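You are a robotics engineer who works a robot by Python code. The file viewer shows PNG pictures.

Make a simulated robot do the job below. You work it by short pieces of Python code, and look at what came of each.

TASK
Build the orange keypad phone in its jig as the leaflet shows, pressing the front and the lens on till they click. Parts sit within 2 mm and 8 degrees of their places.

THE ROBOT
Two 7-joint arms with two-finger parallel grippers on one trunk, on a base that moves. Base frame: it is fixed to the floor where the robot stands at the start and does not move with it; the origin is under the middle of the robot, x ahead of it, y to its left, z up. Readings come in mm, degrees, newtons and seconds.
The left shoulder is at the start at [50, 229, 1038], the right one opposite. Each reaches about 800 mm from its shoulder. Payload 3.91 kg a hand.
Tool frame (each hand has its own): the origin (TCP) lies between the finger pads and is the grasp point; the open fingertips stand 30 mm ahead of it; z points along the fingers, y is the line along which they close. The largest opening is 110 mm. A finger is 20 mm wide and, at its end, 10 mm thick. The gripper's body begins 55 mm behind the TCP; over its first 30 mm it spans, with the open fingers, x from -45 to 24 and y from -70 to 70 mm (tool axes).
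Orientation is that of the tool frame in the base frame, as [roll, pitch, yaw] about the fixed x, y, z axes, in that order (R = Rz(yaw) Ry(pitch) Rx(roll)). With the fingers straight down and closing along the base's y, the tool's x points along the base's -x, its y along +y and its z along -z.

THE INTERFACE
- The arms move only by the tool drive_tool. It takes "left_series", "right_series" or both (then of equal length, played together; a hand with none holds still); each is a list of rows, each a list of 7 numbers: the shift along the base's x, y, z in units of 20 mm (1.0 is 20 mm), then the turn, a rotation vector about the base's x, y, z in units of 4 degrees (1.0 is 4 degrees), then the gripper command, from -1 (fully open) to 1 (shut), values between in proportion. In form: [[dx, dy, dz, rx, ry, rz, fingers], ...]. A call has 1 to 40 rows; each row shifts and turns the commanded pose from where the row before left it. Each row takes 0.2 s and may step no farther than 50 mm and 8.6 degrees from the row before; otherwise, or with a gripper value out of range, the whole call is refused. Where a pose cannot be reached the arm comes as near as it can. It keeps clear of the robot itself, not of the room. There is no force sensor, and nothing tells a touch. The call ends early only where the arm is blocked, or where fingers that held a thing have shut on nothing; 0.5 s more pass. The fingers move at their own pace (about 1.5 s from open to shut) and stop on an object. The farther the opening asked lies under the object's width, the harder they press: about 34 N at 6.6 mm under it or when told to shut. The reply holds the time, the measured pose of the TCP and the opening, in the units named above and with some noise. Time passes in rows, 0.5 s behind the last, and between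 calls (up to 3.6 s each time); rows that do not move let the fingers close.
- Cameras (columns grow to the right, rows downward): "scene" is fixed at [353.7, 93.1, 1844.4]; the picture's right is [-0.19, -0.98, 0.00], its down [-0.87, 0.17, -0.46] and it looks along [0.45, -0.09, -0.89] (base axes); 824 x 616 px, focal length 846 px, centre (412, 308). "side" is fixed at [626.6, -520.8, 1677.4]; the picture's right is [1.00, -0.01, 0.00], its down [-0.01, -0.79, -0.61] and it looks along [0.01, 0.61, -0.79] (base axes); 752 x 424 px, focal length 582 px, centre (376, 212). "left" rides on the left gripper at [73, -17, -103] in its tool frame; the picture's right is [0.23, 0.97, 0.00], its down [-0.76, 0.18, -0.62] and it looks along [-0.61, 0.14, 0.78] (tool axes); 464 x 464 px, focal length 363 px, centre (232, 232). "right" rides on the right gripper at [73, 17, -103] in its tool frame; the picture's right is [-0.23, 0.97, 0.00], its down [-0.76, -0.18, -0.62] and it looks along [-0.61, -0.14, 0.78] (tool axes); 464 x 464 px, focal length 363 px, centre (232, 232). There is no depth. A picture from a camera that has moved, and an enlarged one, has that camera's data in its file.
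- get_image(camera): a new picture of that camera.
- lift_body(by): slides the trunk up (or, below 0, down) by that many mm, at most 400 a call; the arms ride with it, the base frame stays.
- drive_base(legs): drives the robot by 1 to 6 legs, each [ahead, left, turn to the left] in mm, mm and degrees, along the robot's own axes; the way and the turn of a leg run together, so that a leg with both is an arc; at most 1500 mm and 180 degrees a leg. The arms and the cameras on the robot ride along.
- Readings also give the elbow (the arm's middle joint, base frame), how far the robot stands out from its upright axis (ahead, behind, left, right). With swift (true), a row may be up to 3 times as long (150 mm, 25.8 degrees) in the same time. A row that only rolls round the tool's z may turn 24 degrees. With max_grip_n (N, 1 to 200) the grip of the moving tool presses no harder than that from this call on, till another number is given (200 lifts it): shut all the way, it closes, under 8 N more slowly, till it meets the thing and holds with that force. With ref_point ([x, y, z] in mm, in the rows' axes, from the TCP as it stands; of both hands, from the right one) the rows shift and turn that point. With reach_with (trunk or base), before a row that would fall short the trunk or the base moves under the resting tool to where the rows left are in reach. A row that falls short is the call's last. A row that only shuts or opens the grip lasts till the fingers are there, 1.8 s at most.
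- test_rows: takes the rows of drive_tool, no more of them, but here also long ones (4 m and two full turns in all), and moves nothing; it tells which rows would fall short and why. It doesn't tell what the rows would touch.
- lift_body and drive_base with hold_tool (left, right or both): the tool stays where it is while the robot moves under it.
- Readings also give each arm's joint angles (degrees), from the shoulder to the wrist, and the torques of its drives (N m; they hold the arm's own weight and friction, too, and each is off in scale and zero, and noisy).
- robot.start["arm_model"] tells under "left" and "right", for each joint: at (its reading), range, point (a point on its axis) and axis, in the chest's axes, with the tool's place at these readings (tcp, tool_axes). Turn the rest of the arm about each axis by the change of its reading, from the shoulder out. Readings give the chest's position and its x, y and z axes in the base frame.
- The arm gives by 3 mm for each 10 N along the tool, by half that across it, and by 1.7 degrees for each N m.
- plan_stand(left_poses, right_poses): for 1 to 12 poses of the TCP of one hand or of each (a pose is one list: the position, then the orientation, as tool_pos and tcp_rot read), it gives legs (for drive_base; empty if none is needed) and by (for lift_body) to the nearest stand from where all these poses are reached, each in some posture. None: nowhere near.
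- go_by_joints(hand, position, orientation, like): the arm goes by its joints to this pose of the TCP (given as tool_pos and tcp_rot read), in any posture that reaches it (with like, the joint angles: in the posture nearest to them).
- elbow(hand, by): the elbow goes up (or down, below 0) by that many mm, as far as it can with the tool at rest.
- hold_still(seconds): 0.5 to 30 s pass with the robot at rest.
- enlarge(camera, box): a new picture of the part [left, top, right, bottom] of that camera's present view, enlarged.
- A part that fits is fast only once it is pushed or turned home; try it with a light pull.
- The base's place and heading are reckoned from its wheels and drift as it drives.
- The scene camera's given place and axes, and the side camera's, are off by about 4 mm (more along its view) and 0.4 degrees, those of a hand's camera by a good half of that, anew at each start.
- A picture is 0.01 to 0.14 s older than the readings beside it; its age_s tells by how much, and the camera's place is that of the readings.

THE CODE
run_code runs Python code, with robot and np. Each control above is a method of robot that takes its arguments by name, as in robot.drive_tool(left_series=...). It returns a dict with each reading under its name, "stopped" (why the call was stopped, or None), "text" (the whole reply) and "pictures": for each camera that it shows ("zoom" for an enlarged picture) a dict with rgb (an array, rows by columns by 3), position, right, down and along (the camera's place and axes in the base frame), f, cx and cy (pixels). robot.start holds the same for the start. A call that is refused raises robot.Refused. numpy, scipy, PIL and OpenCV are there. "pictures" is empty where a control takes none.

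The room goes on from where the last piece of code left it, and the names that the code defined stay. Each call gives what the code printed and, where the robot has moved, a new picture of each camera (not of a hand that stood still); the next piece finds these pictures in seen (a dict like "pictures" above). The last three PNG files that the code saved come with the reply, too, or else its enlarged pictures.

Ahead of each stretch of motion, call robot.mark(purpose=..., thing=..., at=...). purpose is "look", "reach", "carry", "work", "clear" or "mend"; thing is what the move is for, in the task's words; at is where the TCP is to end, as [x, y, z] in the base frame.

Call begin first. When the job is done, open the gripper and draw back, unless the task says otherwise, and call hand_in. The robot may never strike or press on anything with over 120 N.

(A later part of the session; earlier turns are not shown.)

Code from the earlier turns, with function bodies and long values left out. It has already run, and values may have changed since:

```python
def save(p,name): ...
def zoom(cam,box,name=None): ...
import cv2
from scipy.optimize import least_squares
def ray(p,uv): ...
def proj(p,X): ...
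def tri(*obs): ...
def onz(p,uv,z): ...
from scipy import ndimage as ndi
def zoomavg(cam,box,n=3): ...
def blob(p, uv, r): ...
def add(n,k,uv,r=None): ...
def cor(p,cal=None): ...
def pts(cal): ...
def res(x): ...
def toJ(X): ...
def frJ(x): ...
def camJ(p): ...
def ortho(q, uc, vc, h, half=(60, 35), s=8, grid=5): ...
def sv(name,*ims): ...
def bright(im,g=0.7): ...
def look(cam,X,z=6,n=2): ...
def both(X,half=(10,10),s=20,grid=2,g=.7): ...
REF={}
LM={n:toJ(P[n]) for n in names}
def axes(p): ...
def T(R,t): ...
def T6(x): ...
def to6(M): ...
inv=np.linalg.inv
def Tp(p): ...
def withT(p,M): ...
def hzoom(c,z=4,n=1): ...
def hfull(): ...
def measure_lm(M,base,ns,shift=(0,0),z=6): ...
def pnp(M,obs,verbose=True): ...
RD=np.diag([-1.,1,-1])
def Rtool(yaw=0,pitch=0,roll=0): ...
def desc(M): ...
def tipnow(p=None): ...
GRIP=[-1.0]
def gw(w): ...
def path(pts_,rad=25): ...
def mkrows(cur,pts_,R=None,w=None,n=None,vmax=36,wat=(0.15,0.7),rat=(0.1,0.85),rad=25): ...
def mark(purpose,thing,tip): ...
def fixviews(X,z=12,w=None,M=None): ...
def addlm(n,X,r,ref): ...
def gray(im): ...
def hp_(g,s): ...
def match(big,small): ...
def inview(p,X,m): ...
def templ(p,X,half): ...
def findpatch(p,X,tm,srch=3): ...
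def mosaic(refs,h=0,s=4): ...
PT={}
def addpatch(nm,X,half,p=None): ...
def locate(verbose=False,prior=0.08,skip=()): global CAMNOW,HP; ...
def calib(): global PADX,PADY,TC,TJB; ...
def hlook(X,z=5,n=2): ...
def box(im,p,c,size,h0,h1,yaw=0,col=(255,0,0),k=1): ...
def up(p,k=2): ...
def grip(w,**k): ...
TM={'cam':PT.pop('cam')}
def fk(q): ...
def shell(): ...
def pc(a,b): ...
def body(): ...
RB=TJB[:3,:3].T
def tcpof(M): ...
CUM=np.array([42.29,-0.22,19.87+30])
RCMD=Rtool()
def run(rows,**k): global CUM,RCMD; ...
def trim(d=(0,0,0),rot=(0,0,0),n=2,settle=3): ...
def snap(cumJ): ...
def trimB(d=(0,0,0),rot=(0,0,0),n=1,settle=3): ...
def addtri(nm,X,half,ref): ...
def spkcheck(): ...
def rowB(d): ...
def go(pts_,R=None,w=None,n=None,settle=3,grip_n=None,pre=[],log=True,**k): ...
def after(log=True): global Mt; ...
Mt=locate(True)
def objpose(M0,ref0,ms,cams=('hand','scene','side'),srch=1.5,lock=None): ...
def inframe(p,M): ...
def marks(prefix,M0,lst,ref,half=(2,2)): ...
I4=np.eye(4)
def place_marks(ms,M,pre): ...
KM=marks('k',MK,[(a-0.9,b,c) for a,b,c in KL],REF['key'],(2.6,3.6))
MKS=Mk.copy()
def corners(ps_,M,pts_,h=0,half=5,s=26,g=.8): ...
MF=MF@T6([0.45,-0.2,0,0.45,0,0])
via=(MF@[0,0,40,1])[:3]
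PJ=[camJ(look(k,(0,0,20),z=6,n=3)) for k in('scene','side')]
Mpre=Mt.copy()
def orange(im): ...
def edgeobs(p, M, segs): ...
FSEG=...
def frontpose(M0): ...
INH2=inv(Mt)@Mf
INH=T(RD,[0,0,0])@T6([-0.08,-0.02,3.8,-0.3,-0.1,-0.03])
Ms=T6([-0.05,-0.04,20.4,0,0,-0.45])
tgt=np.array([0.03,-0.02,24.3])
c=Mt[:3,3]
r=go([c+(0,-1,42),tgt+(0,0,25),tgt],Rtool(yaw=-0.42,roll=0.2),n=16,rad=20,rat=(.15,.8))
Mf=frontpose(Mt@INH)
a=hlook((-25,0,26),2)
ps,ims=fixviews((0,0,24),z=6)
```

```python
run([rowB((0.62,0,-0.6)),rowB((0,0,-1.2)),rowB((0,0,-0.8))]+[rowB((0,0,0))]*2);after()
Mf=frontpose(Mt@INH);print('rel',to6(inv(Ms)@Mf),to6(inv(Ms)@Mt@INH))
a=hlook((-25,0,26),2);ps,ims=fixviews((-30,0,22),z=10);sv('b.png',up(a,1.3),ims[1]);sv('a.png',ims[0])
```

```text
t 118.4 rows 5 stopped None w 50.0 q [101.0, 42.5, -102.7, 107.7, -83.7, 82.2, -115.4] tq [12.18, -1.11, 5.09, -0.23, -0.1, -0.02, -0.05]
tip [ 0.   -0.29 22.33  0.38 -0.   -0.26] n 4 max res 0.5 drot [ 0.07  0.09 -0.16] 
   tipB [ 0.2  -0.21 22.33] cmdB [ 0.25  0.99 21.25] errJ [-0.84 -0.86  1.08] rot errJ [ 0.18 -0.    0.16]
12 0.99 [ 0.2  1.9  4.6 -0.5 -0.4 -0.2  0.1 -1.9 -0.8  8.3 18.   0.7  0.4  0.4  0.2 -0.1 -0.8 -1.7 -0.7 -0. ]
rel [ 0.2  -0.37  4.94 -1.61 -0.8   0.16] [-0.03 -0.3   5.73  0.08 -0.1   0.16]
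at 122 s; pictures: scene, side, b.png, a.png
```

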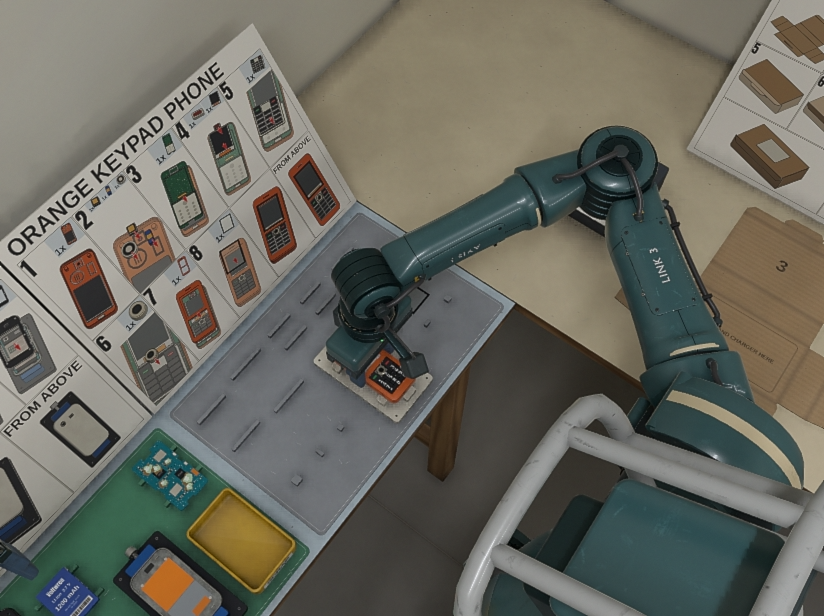

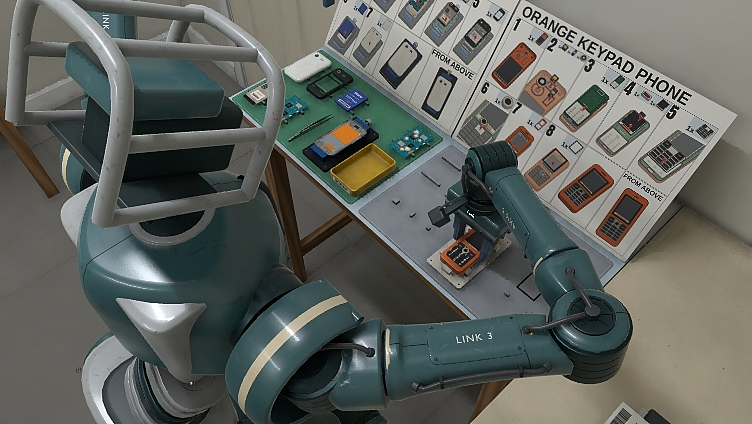

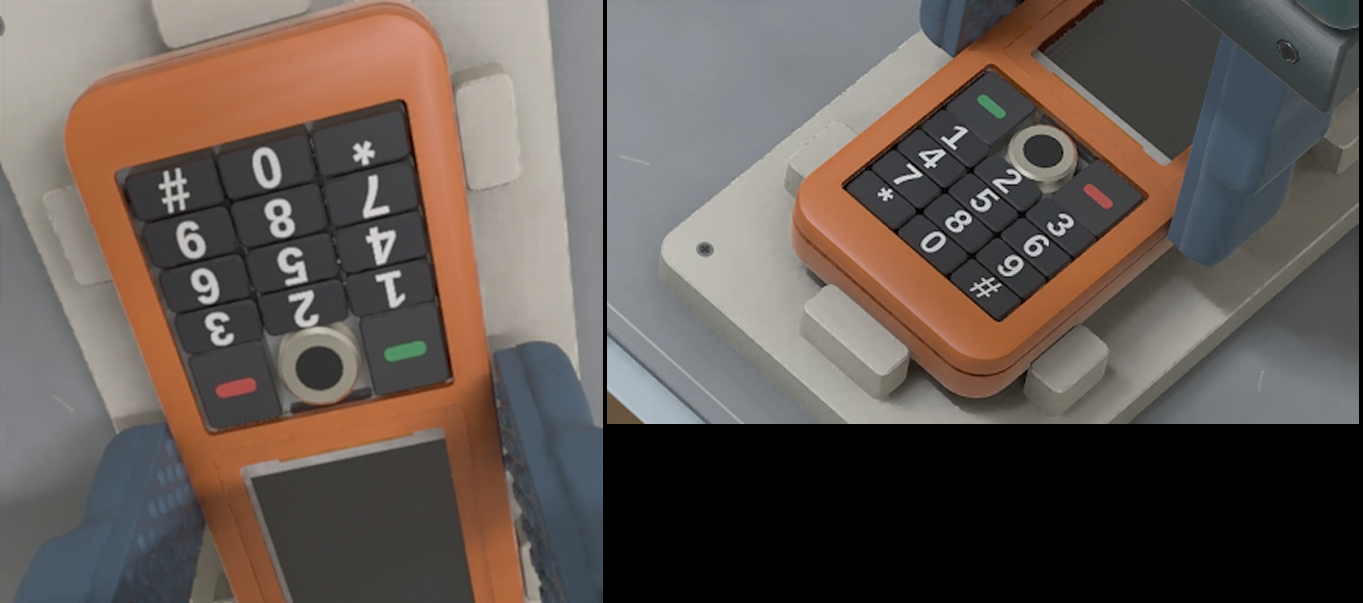

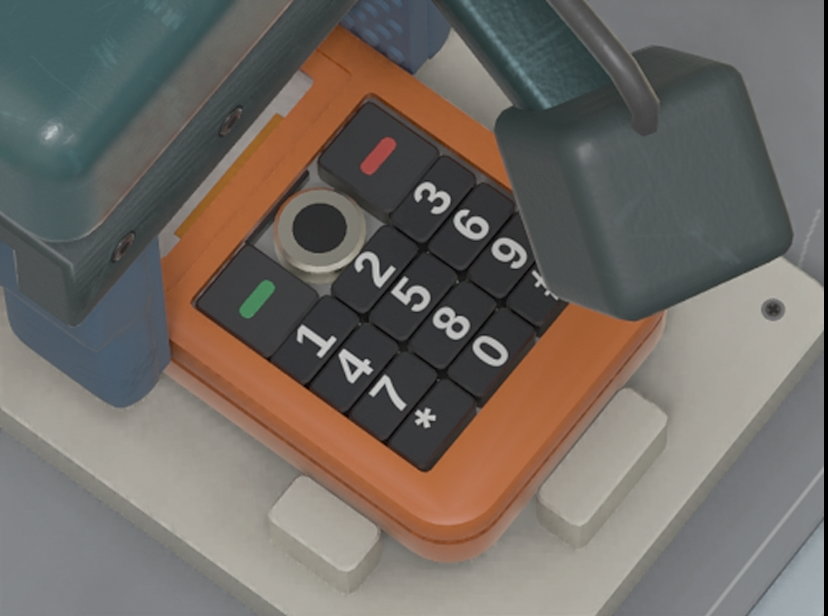

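```python
def elev(p,A,B,h0,h1,s=30,grid=1):
    # view of the vertical plane through A-B
    A=np.array(A,float);B=np.array(B,float);L=np.linalg.norm(B-A);W=int(L*s);H=int((h1-h0)*s)
    t=(np.arange(W)+.5)/W;hh=h1-(np.arange(H)+.5)/s
    X=np.concatenate([np.broadcast_to(A+(B-A)*t[:,None],(H,W,2)),np.broadcast_to(hh[:,None,None],(H,W,1))],-1)
    uv=(proj(p,X)-.5).astype('f4');im=bright(cv2.remap(p['rgb'],uv[...,0],uv[...,1],cv2.INTER_CUBIC),.6).copy()
    for h in np.arange(np.ceil(h0),h1,grid):
        y=int((h1-h)*s);cv2.line(im,(0,y),(25,y),(0,255,255),1);cv2.putText(im,'%g'%h,(27,y+4),0,.35,(255,255,0),1)
    return im
def seams():
    s_=inframe(camJ(look('scene',(-40,10,22),z=8,n=3)),T6([-0.05,-0.04,0,0,0,-0.45]));d_=inframe(camJ(look('side',(0,-10,22),z=7,n=3)),T6([-0.05,-0.04,0,0,0,-0.45]))
    return [elev(d_,(-57,14),(-57,6),15,28),elev(d_,(-27,-25),(-19,-25),15,28),elev(d_,(40,-25),(48,-25),15,28),elev(s_,(-19,25),(-27,25),15,28),elev(s_,(-57,14),(-57,6),15,28)]
mark('clear','front',Mt[:3,3]);grip(55);after()
mark('work','front',(0,0,24.8))
c=CUM+RCMD@[0,0,30]
rows=mkrows(T(RCMD,CUM),[CUM+(0,0,7.5)],Rtool(yaw=-0.42),n=3)+[[0]*6+[GRIP[0]]]+[[0]*6+[gw(41)]]
run(rows);after()
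S0=seams();sv('a.png',*S0)
a=hlook((-25,0,26),2);ps,ims=fixviews((0,0,24),z=6);sv('b.png',up(a,1.3),ims[1])
```

```text
t 122.2 rows 1 stopped None w 54.7 q [100.9, 42.5, -102.7, 107.7, -83.8, 82.2, -115.4] tq [13.1, -0.91, 5.52, -0.25, -0.06, -0.18, -0.04]
tip [ 0.03 -0.44 21.19  0.32  0.06 -0.27] n 4 max res 0.7 drot [ 0.05  0.02 -0.07] 
   tipB [ 0.32 -0.3  21.19] cmdB [ 0.25  0.99 21.25] errJ [-0.81 -1.   -0.06] rot errJ [0.12 0.06 0.15]
t 123.9 rows 5 stopped None w 43.6 q [101.6, 42.5, -102.1, 107.6, -83.1, 83.1, -115.5] tq [12.68, -0.16, 5.31, 0.02, -0.07, -0.15, -0.09]
tip [ 0.5   0.06 29.34  0.32  0.02 -0.23] n 5 max res 0.6 drot [ 0.08  0.05 -0.09] 
   tipB [ 0.33  0.38 29.34] cmdB [ 0.32  0.91 28.75] errJ [-0.34 -0.4   0.59] rot errJ [0.32 0.02 0.19]
at 124 s; pictures: scene, right, side, a.png, b.png
```

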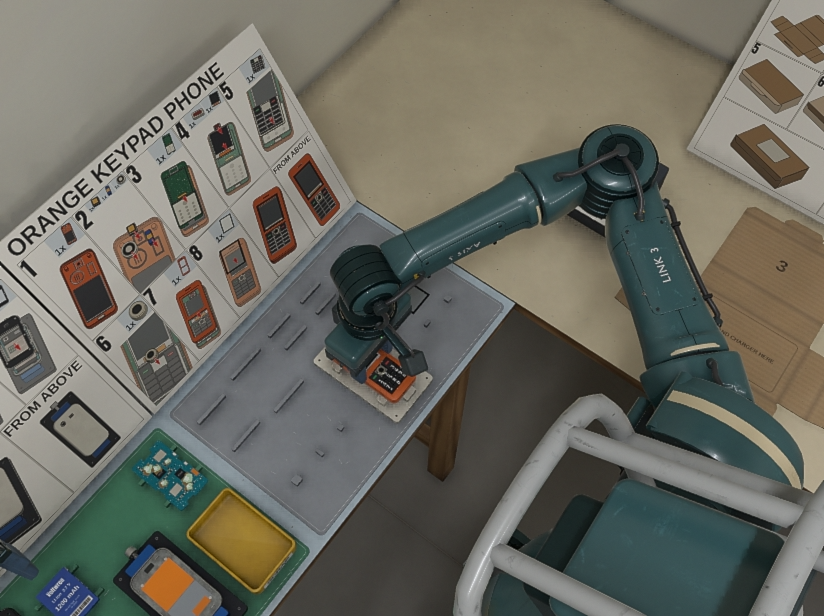

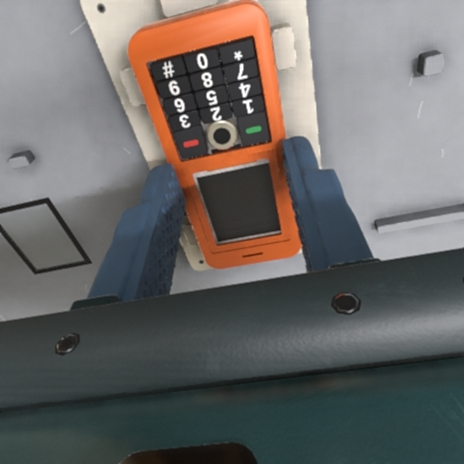

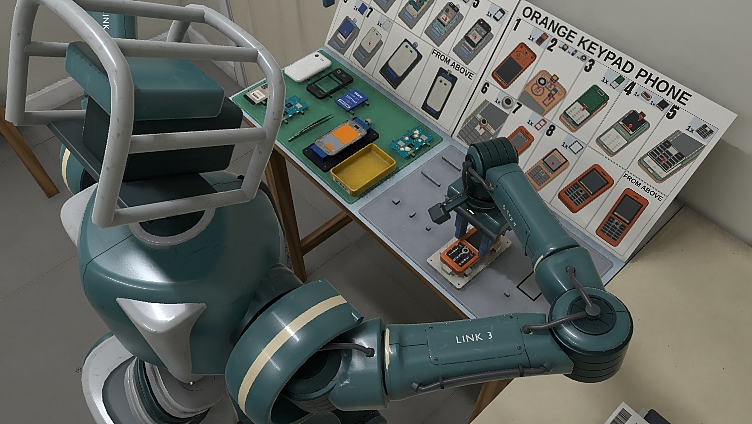

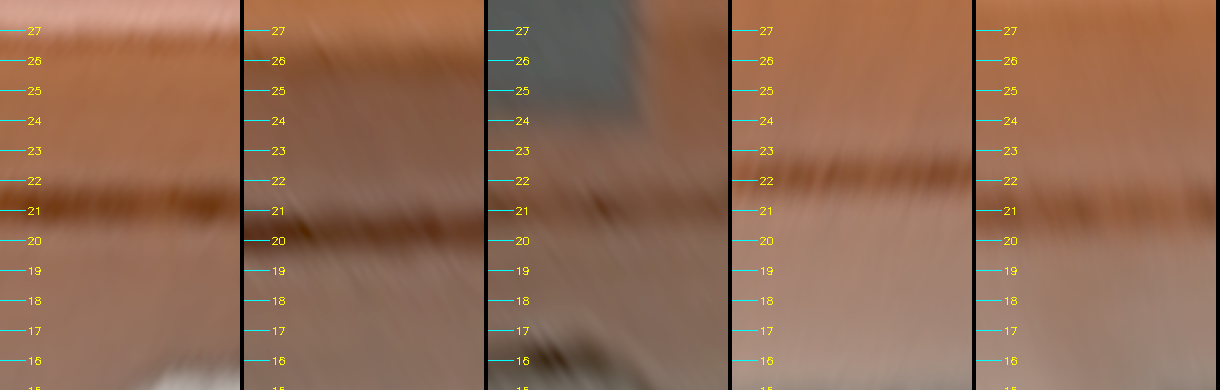

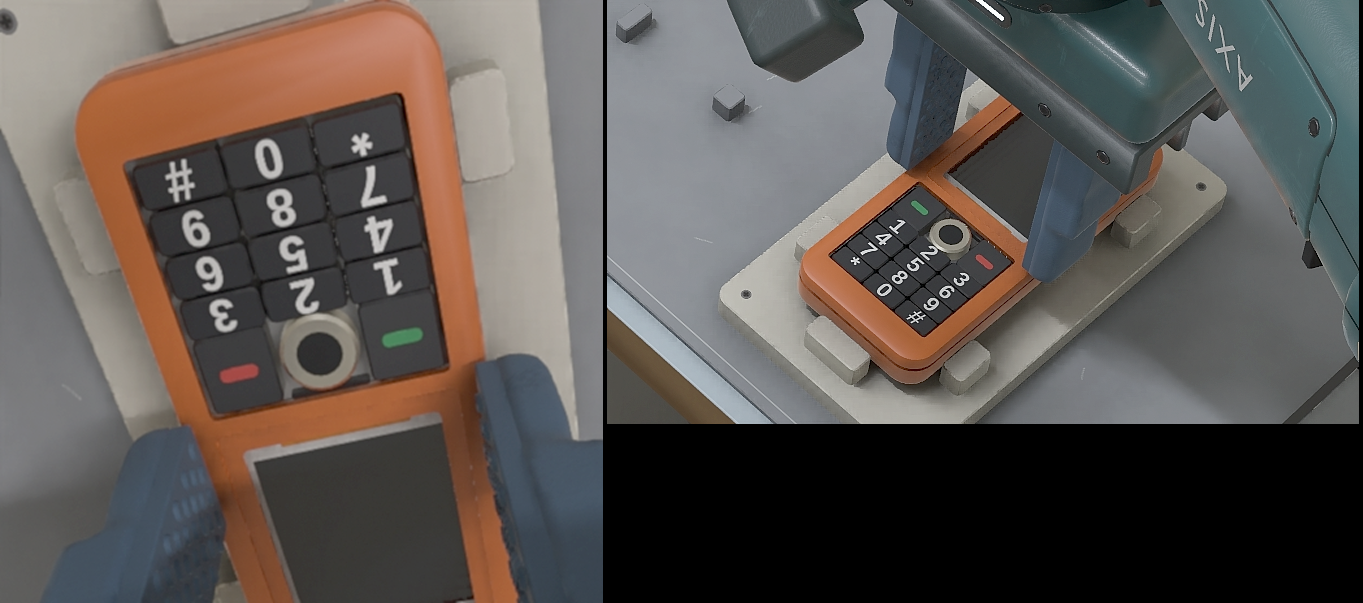

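```python
def fstate(h=25.5):
    M0=T6([-0.05,-0.2,h,0,0,-0.4]);out={}
    a=hlook((M0@np.r_[LM['f0'],1])[:3],6);uv,c=findpatch(inframe(a,M0),LM['f0'],TM['f0'],2);out['slot hand']=(onz(inframe(a,M0),uv,0)[:2]-(50.15,0)).round(2)
    fx={k:camJ(look(k,(-10,0,24),z=6)) for k in('scene','side')}
    for k,p in fx.items():
        uv,c=findpatch(inframe(p,M0),LM['f0'],TM['f0'],2)
        if c>.9:out['slot '+k]=(onz(inframe(p,M0),uv,0)[:2]-(50.15,0)).round(2)
    for k,p in dict(fx,hand=hlook((-47,0,h),3)).items():
        ob=edgeobs(p,M0,FSEG[:3]);out['near '+k]=[round(float(onz(inframe(p,M0),o[3],0)[0]+47.15),2) for o in ob]
    print(out)
fstate()
Mk=objpose(MKS,I4,KM)
def rowJ(d,g=None):return list(RB@np.array(d,float)/20)+[0,0,0,GRIP[0] if g is None else g]
run([rowJ((-0.3,-0.2,-1))]+[rowJ((0,0,-1.7))]*6+[rowJ((0,0,0))]*2);after()
fstate();sv('a.png',*seams())
ps,ims=fixviews((-20,0,22),z=8);sv('b.png',*ims)
```

```text
{'slot hand': array([ 0.86, -0.06]), 'near scene': [0.45, 0.45, 0.45], 'near side': [0.85, 0.85, 0.8], 'near hand': [0.3, 0.3, 0.3]}
obj [-27.17  -0.11  25.48  -0.01  -0.01  -0.32] {'right': 10, 'scene': 10, 'side': 10} res med 0.23 max 1.0
t 125.8 rows 9 stopped None w 40.4 q [101.0, 42.5, -102.2, 107.5, -83.6, 82.7, -115.5] tq [7.31, -1.68, 1.06, 0.4, -0.2, -0.64, -0.07]
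tip [ 0.39 -0.2  25.52  0.45 -0.17 -0.26] n 6 max res 0.4 drot [ 0.08  0.06 -0.02] 
   tipB [ 0.43  0.11 25.52] cmdB [ 0.23  0.56 17.55] errJ [-0.15 -0.46  7.97] rot errJ [ 0.45 -0.17  0.16]
{'slot hand': array([-0.53,  0.3 ]), 'near scene': [-0.35, -0.35], 'near side': [0.2, 0.2, 0.2], 'near hand': [0.05, 0.05, 0.05]}
at 126 s; pictures: scene, right, side, a.png, b.png
```

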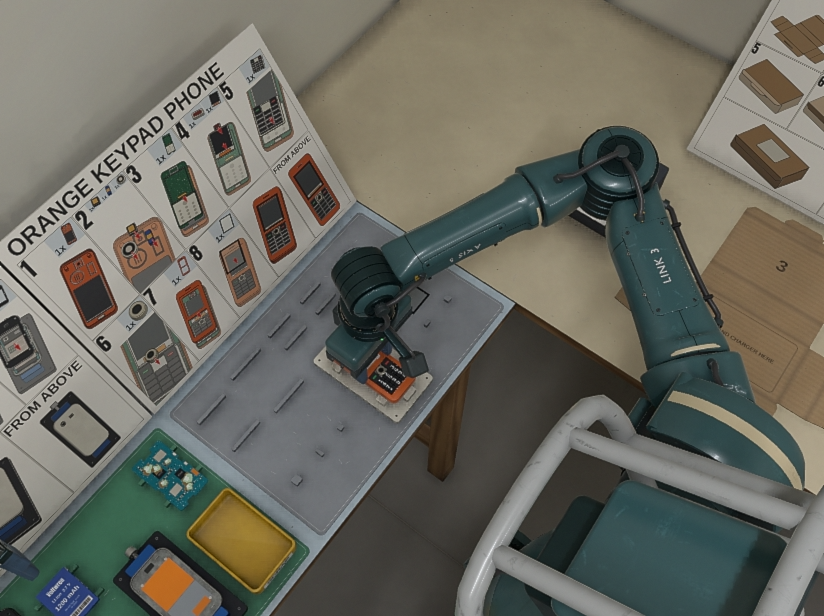

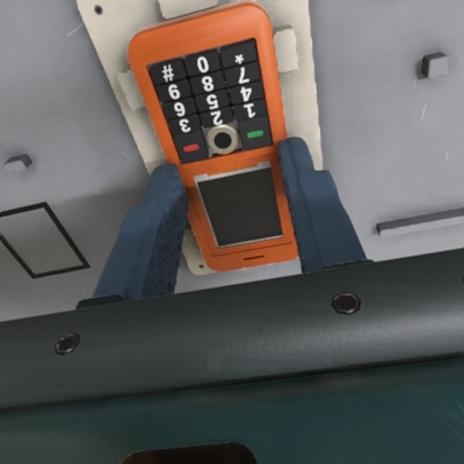

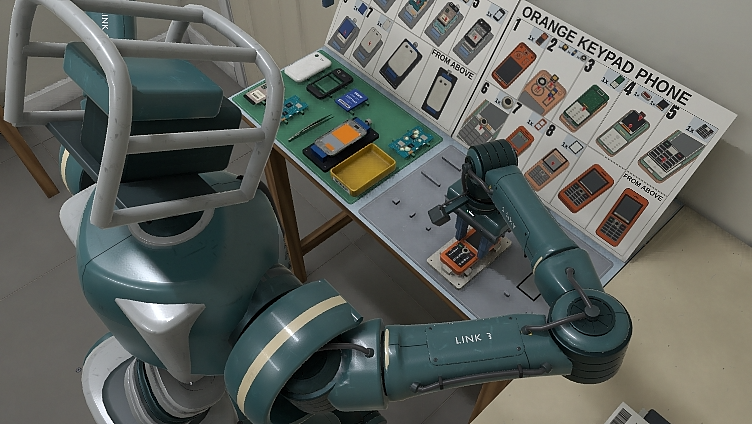

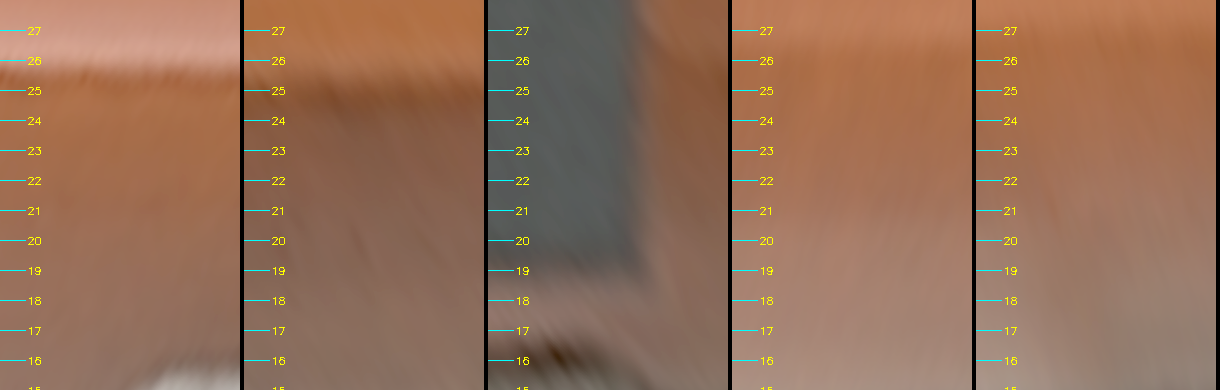

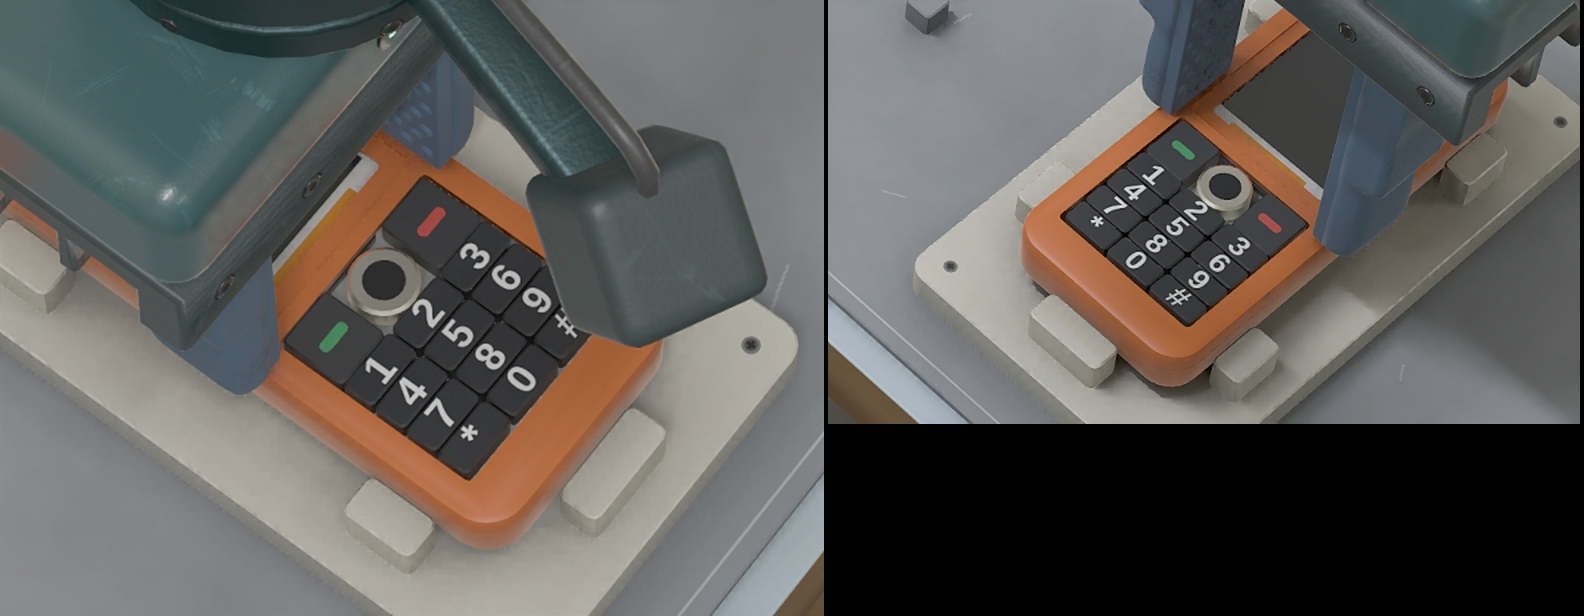

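```python
import inspect
before_s=seams()
mark('clear','front',(0.4,-0.2,31))
run([rowJ((0,0,3.2))]*4+[rowJ((0,0,0))]*2);after()
fstate(25.0)
s2=seams()
sv('a.png',*s2)
sv('b.png',*before_s)
```

```text
t 127.1 rows 6 stopped None w 40.4 q [101.5, 42.5, -101.7, 107.6, -83.0, 83.5, -115.5] tq [12.89, -0.41, 5.61, -0.23, -0.06, -0.17, -0.09]
tip [ 0.23 -0.22 30.87  0.35  0.02 -0.25] n 6 max res 0.3 drot [0.06 0.07 0.04] 
   tipB [ 0.32 -0.   30.87] cmdB [ 0.23  0.56 30.35] errJ [-0.31 -0.48  0.52] rot errJ [0.35 0.02 0.17]
{'slot hand': array([0.36, 0.37]), 'near scene': [-0.05, -0.1, -0.1], 'near side': [0.7, 0.7, 0.65], 'near hand': [0.3, 0.25, 0.25]}
at 127 s; pictures: scene, right, side, a.png, b.png
```

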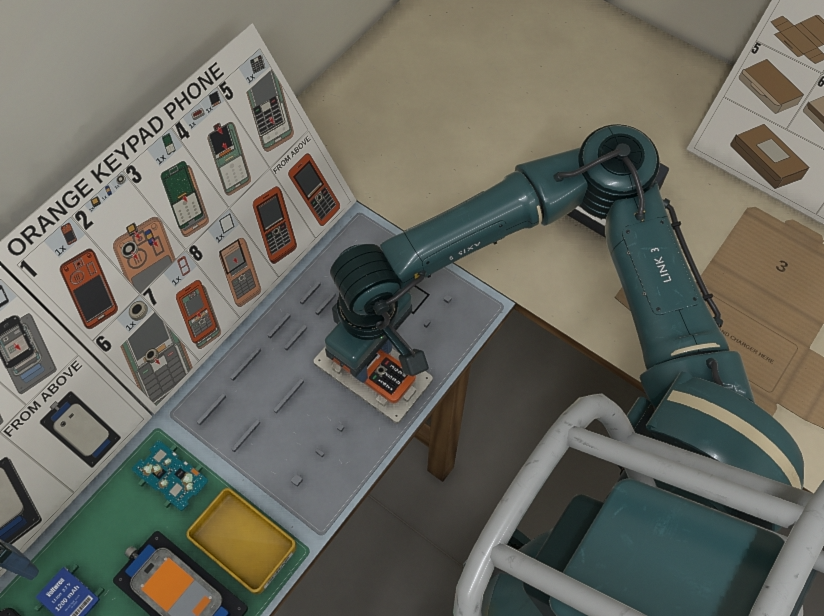

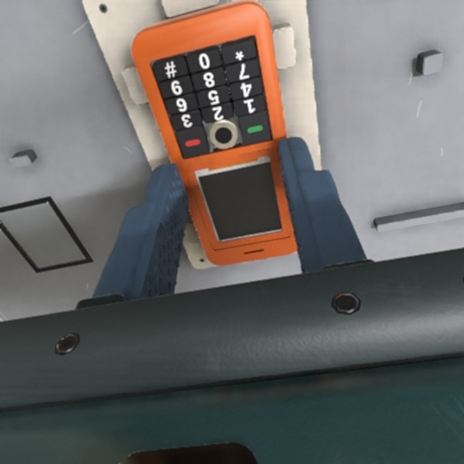

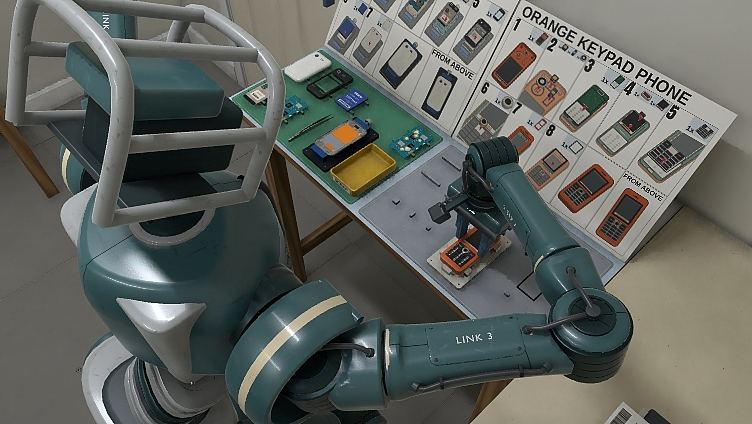

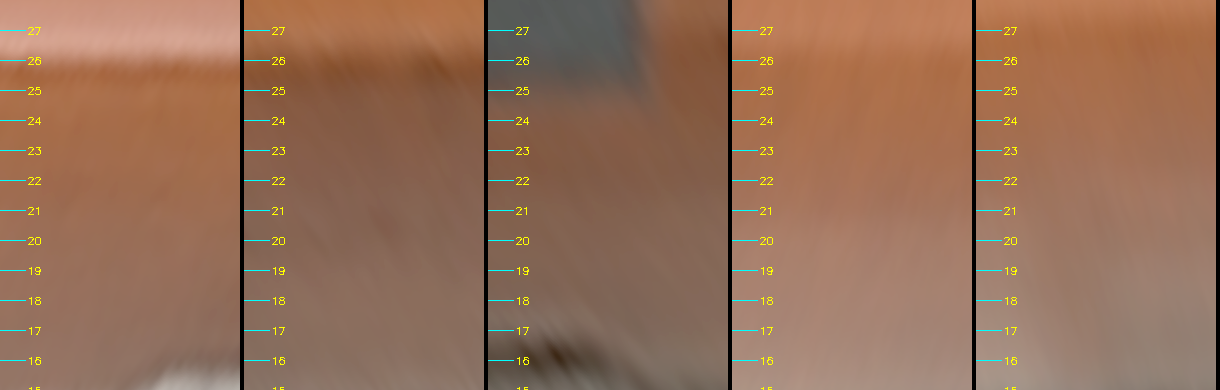

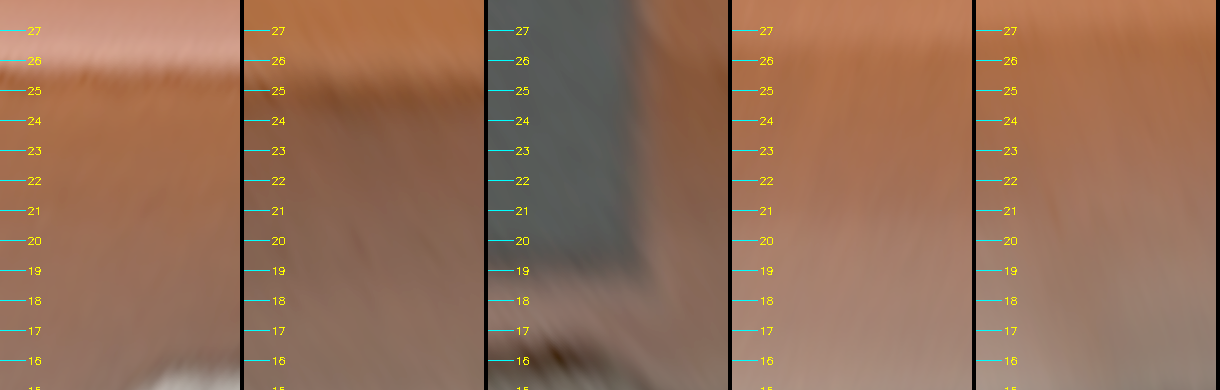

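```python
fstate(25.5)
a=look('side',(-35,-10,22),z=8,n=3);b=look('scene',(-40,10,22),z=10,n=3);c=hlook((45,0,24),5)
sv('a.png',up(a['rgb'],2));sv('b.png',up(b['rgb'],1.5));sv('c.png',up(c['rgb'],2))
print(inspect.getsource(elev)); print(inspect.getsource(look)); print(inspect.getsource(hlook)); print(FSEG)
```

```text
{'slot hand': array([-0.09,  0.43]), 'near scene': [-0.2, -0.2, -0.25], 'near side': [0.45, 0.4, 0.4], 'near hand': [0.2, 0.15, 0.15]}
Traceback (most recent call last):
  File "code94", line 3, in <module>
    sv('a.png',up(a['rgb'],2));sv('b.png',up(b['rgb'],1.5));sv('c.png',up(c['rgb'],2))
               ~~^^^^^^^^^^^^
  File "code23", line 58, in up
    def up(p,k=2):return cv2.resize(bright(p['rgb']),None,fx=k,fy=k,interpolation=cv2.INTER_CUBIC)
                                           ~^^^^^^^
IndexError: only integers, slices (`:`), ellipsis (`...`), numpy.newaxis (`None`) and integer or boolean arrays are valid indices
at 127 s; pictures: 1650_zoom.png, 1651_zoom.png, 1652_zoom.png
```

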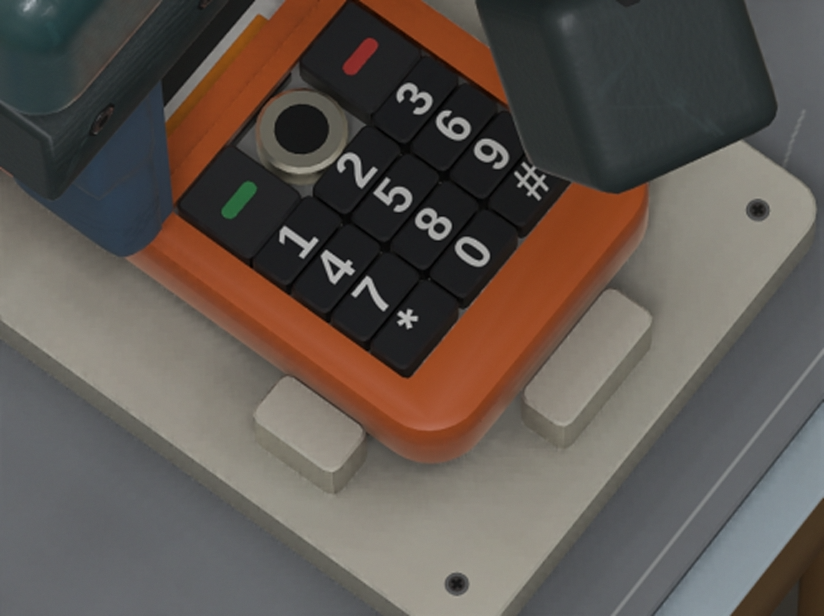

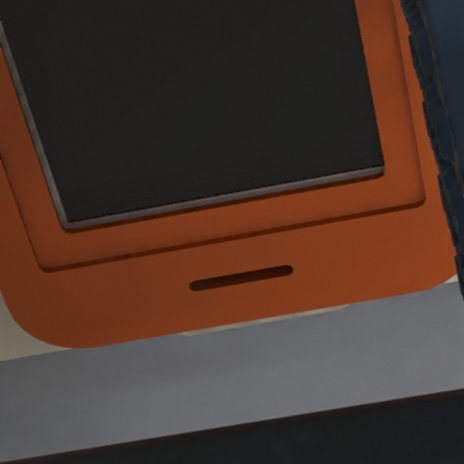

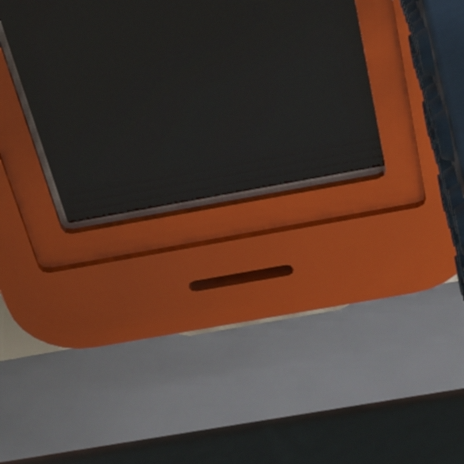

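```python
a=look('side',(-35,-10,22),z=10,n=3);b=look('side',(40,-20,22),z=12,n=3)
sv('a.png',up(a,2));sv('b.png',up(b,2))
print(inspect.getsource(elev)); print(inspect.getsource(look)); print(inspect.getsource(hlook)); print(FSEG)
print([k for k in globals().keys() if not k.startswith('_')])
print(REF.keys())
```

```text
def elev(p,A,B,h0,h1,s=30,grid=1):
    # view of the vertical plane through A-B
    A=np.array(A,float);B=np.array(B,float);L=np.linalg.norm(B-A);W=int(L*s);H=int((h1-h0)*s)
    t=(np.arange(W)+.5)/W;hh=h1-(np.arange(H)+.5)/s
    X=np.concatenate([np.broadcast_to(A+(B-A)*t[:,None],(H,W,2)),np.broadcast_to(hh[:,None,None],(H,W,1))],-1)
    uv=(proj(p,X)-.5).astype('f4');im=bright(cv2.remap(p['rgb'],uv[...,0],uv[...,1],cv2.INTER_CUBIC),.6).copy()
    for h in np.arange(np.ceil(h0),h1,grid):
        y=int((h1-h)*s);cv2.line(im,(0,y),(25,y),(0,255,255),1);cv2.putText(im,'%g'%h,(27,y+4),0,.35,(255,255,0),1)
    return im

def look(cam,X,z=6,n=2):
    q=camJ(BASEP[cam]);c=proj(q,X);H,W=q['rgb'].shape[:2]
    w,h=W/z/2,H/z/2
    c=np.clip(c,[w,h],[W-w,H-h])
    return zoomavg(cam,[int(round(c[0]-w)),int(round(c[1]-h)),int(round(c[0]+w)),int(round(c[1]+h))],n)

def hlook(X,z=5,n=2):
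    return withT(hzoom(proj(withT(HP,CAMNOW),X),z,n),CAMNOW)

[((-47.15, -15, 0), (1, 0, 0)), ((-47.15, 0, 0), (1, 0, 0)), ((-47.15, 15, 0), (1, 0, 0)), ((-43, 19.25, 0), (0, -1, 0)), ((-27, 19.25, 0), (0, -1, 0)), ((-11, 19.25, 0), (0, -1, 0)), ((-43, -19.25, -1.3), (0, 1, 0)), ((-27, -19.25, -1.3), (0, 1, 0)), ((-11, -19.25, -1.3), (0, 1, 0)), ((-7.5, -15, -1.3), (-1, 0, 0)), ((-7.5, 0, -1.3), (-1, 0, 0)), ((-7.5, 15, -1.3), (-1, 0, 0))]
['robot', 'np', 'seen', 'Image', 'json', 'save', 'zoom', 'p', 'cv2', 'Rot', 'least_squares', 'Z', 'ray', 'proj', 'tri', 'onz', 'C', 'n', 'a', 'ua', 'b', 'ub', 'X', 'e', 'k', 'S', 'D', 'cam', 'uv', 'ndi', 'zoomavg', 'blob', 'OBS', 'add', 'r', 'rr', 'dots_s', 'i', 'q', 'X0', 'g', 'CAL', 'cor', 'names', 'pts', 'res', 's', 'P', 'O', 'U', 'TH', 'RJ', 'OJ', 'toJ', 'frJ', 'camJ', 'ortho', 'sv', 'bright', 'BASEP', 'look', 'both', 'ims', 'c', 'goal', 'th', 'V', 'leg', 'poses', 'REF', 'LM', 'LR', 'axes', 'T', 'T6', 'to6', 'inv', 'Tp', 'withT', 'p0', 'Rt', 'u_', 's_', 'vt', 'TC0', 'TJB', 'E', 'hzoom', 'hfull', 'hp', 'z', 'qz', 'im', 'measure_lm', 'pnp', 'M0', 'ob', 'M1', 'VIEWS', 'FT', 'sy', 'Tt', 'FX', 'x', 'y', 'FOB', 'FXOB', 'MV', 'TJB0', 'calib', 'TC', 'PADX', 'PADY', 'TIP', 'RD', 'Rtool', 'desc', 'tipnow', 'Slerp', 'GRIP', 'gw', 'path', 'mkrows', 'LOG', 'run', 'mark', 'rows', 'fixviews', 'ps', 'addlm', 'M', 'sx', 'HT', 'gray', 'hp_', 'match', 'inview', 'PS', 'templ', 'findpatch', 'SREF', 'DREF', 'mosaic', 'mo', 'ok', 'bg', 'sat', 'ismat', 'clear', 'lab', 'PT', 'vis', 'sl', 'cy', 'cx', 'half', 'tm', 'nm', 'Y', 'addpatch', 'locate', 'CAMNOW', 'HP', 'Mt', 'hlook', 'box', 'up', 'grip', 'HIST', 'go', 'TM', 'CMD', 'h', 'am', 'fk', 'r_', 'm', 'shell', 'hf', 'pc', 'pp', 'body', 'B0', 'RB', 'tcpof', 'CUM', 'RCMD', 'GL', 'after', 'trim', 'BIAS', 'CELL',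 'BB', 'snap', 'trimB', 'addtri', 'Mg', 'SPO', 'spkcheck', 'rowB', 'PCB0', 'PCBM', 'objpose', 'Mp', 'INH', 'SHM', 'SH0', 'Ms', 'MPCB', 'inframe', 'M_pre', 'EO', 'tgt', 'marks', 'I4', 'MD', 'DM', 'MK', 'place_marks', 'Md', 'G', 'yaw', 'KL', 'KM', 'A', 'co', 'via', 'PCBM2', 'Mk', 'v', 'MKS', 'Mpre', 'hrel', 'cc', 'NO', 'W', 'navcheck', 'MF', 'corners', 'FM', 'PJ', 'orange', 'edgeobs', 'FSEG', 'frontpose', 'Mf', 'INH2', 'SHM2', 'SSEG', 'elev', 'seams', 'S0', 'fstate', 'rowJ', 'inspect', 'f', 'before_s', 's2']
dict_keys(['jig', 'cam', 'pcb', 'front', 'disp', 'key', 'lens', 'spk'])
at 127 s; pictures: a.png, b.png
```

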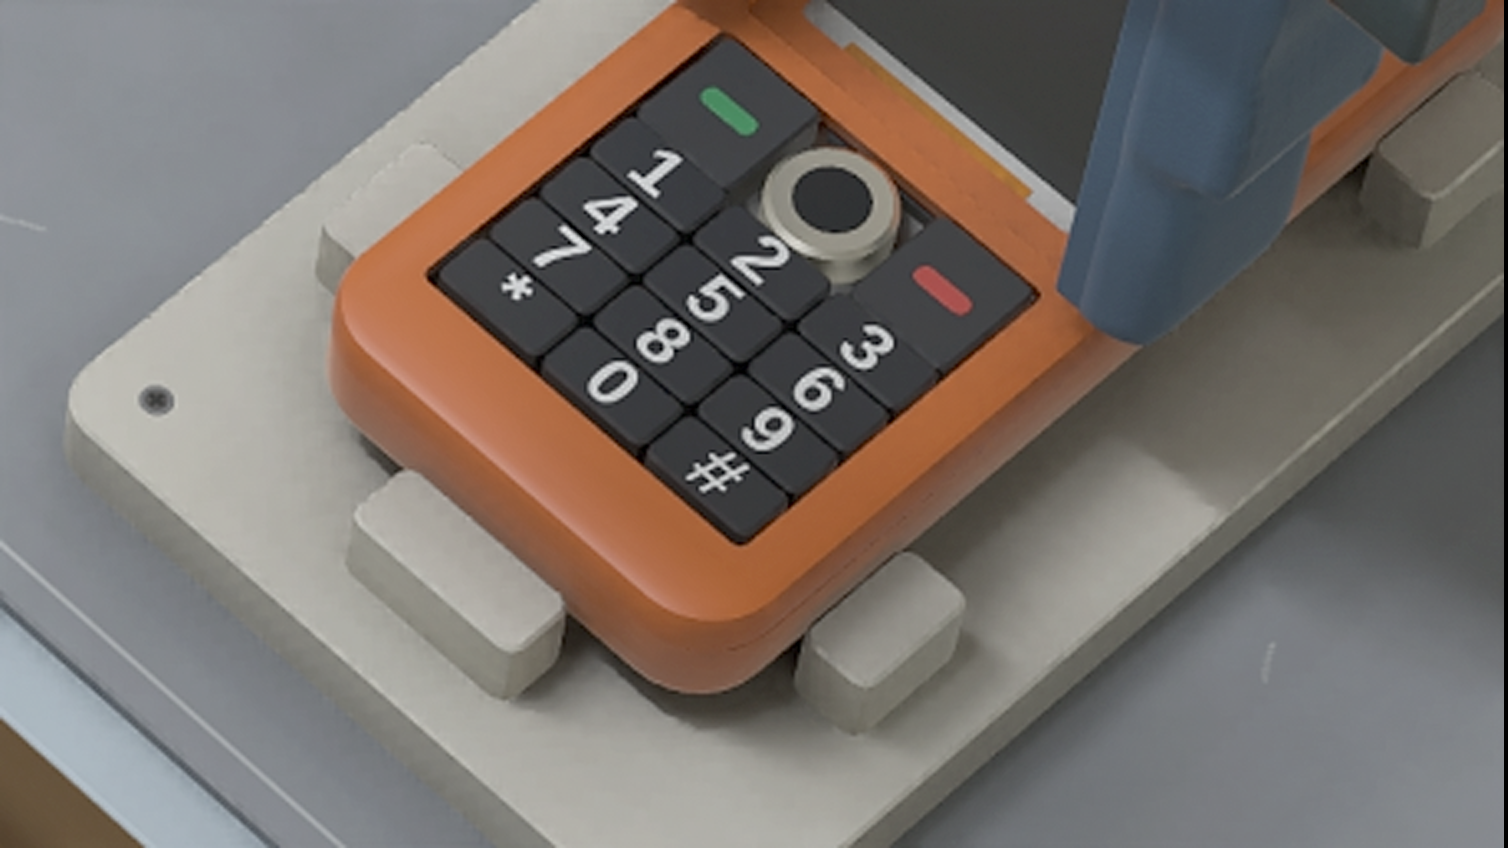

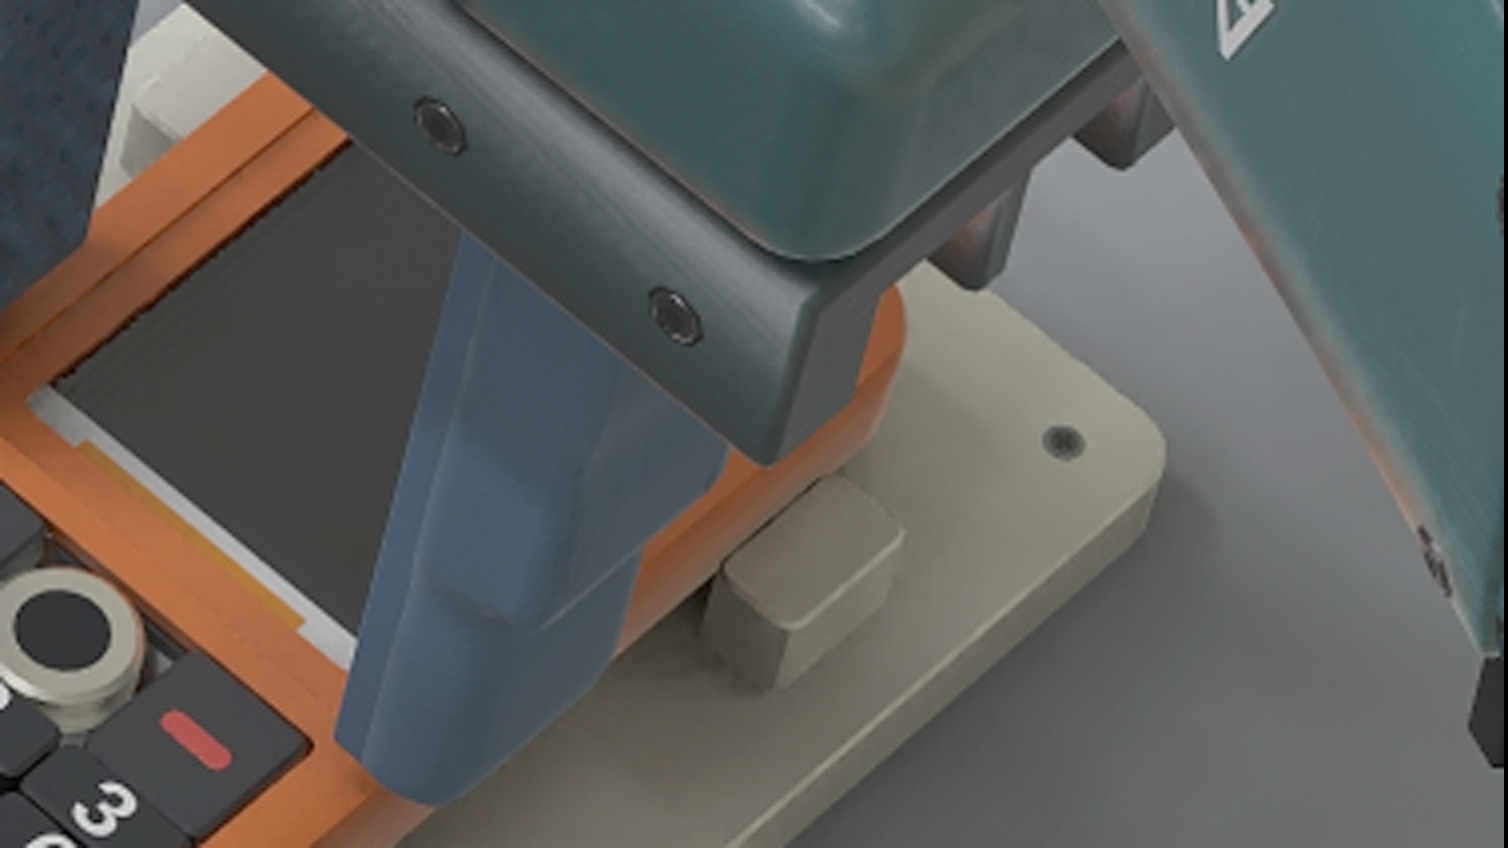

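```python
PRE=[camJ(look('side',(-35,-10,22),z=10,n=2))]
mark('work','front',(0.2,-0.1,22.2))
g=gw(57)
run([rowJ((0,0,-d),g) for d in (0.6,0.8,1.0,1.4,2.4,2.5)]+[rowJ((0,0,0),g)]*2);after()
a=look('side',(-15,-10,22),z=10,n=2);b=hlook((0,0,24),2)
sv('a.png',up(a,1.5));sv('b.png',up(b,2))
```

```text
t 129.3 rows 8 stopped None w 57.5 q [100.5, 42.7, -102.2, 107.8, -84.1, 82.6, -115.4] tq [13.2, 0.18, 5.47, 0.3, -0.01, -0.06, -0.07]
tip [ 0.09 -1.3  21.59  0.35 -0.03 -0.22] n 5 max res 1.0 drot [ 0.05  0.07 -0.02] 
   tipB [ 0.94 -0.91 21.59] cmdB [ 0.23  0.56 21.65] errJ [-0.45 -1.56 -0.06] rot errJ [ 0.35 -0.03  0.2 ]
at 129 s; pictures: scene, right, side, a.png, b.png
```

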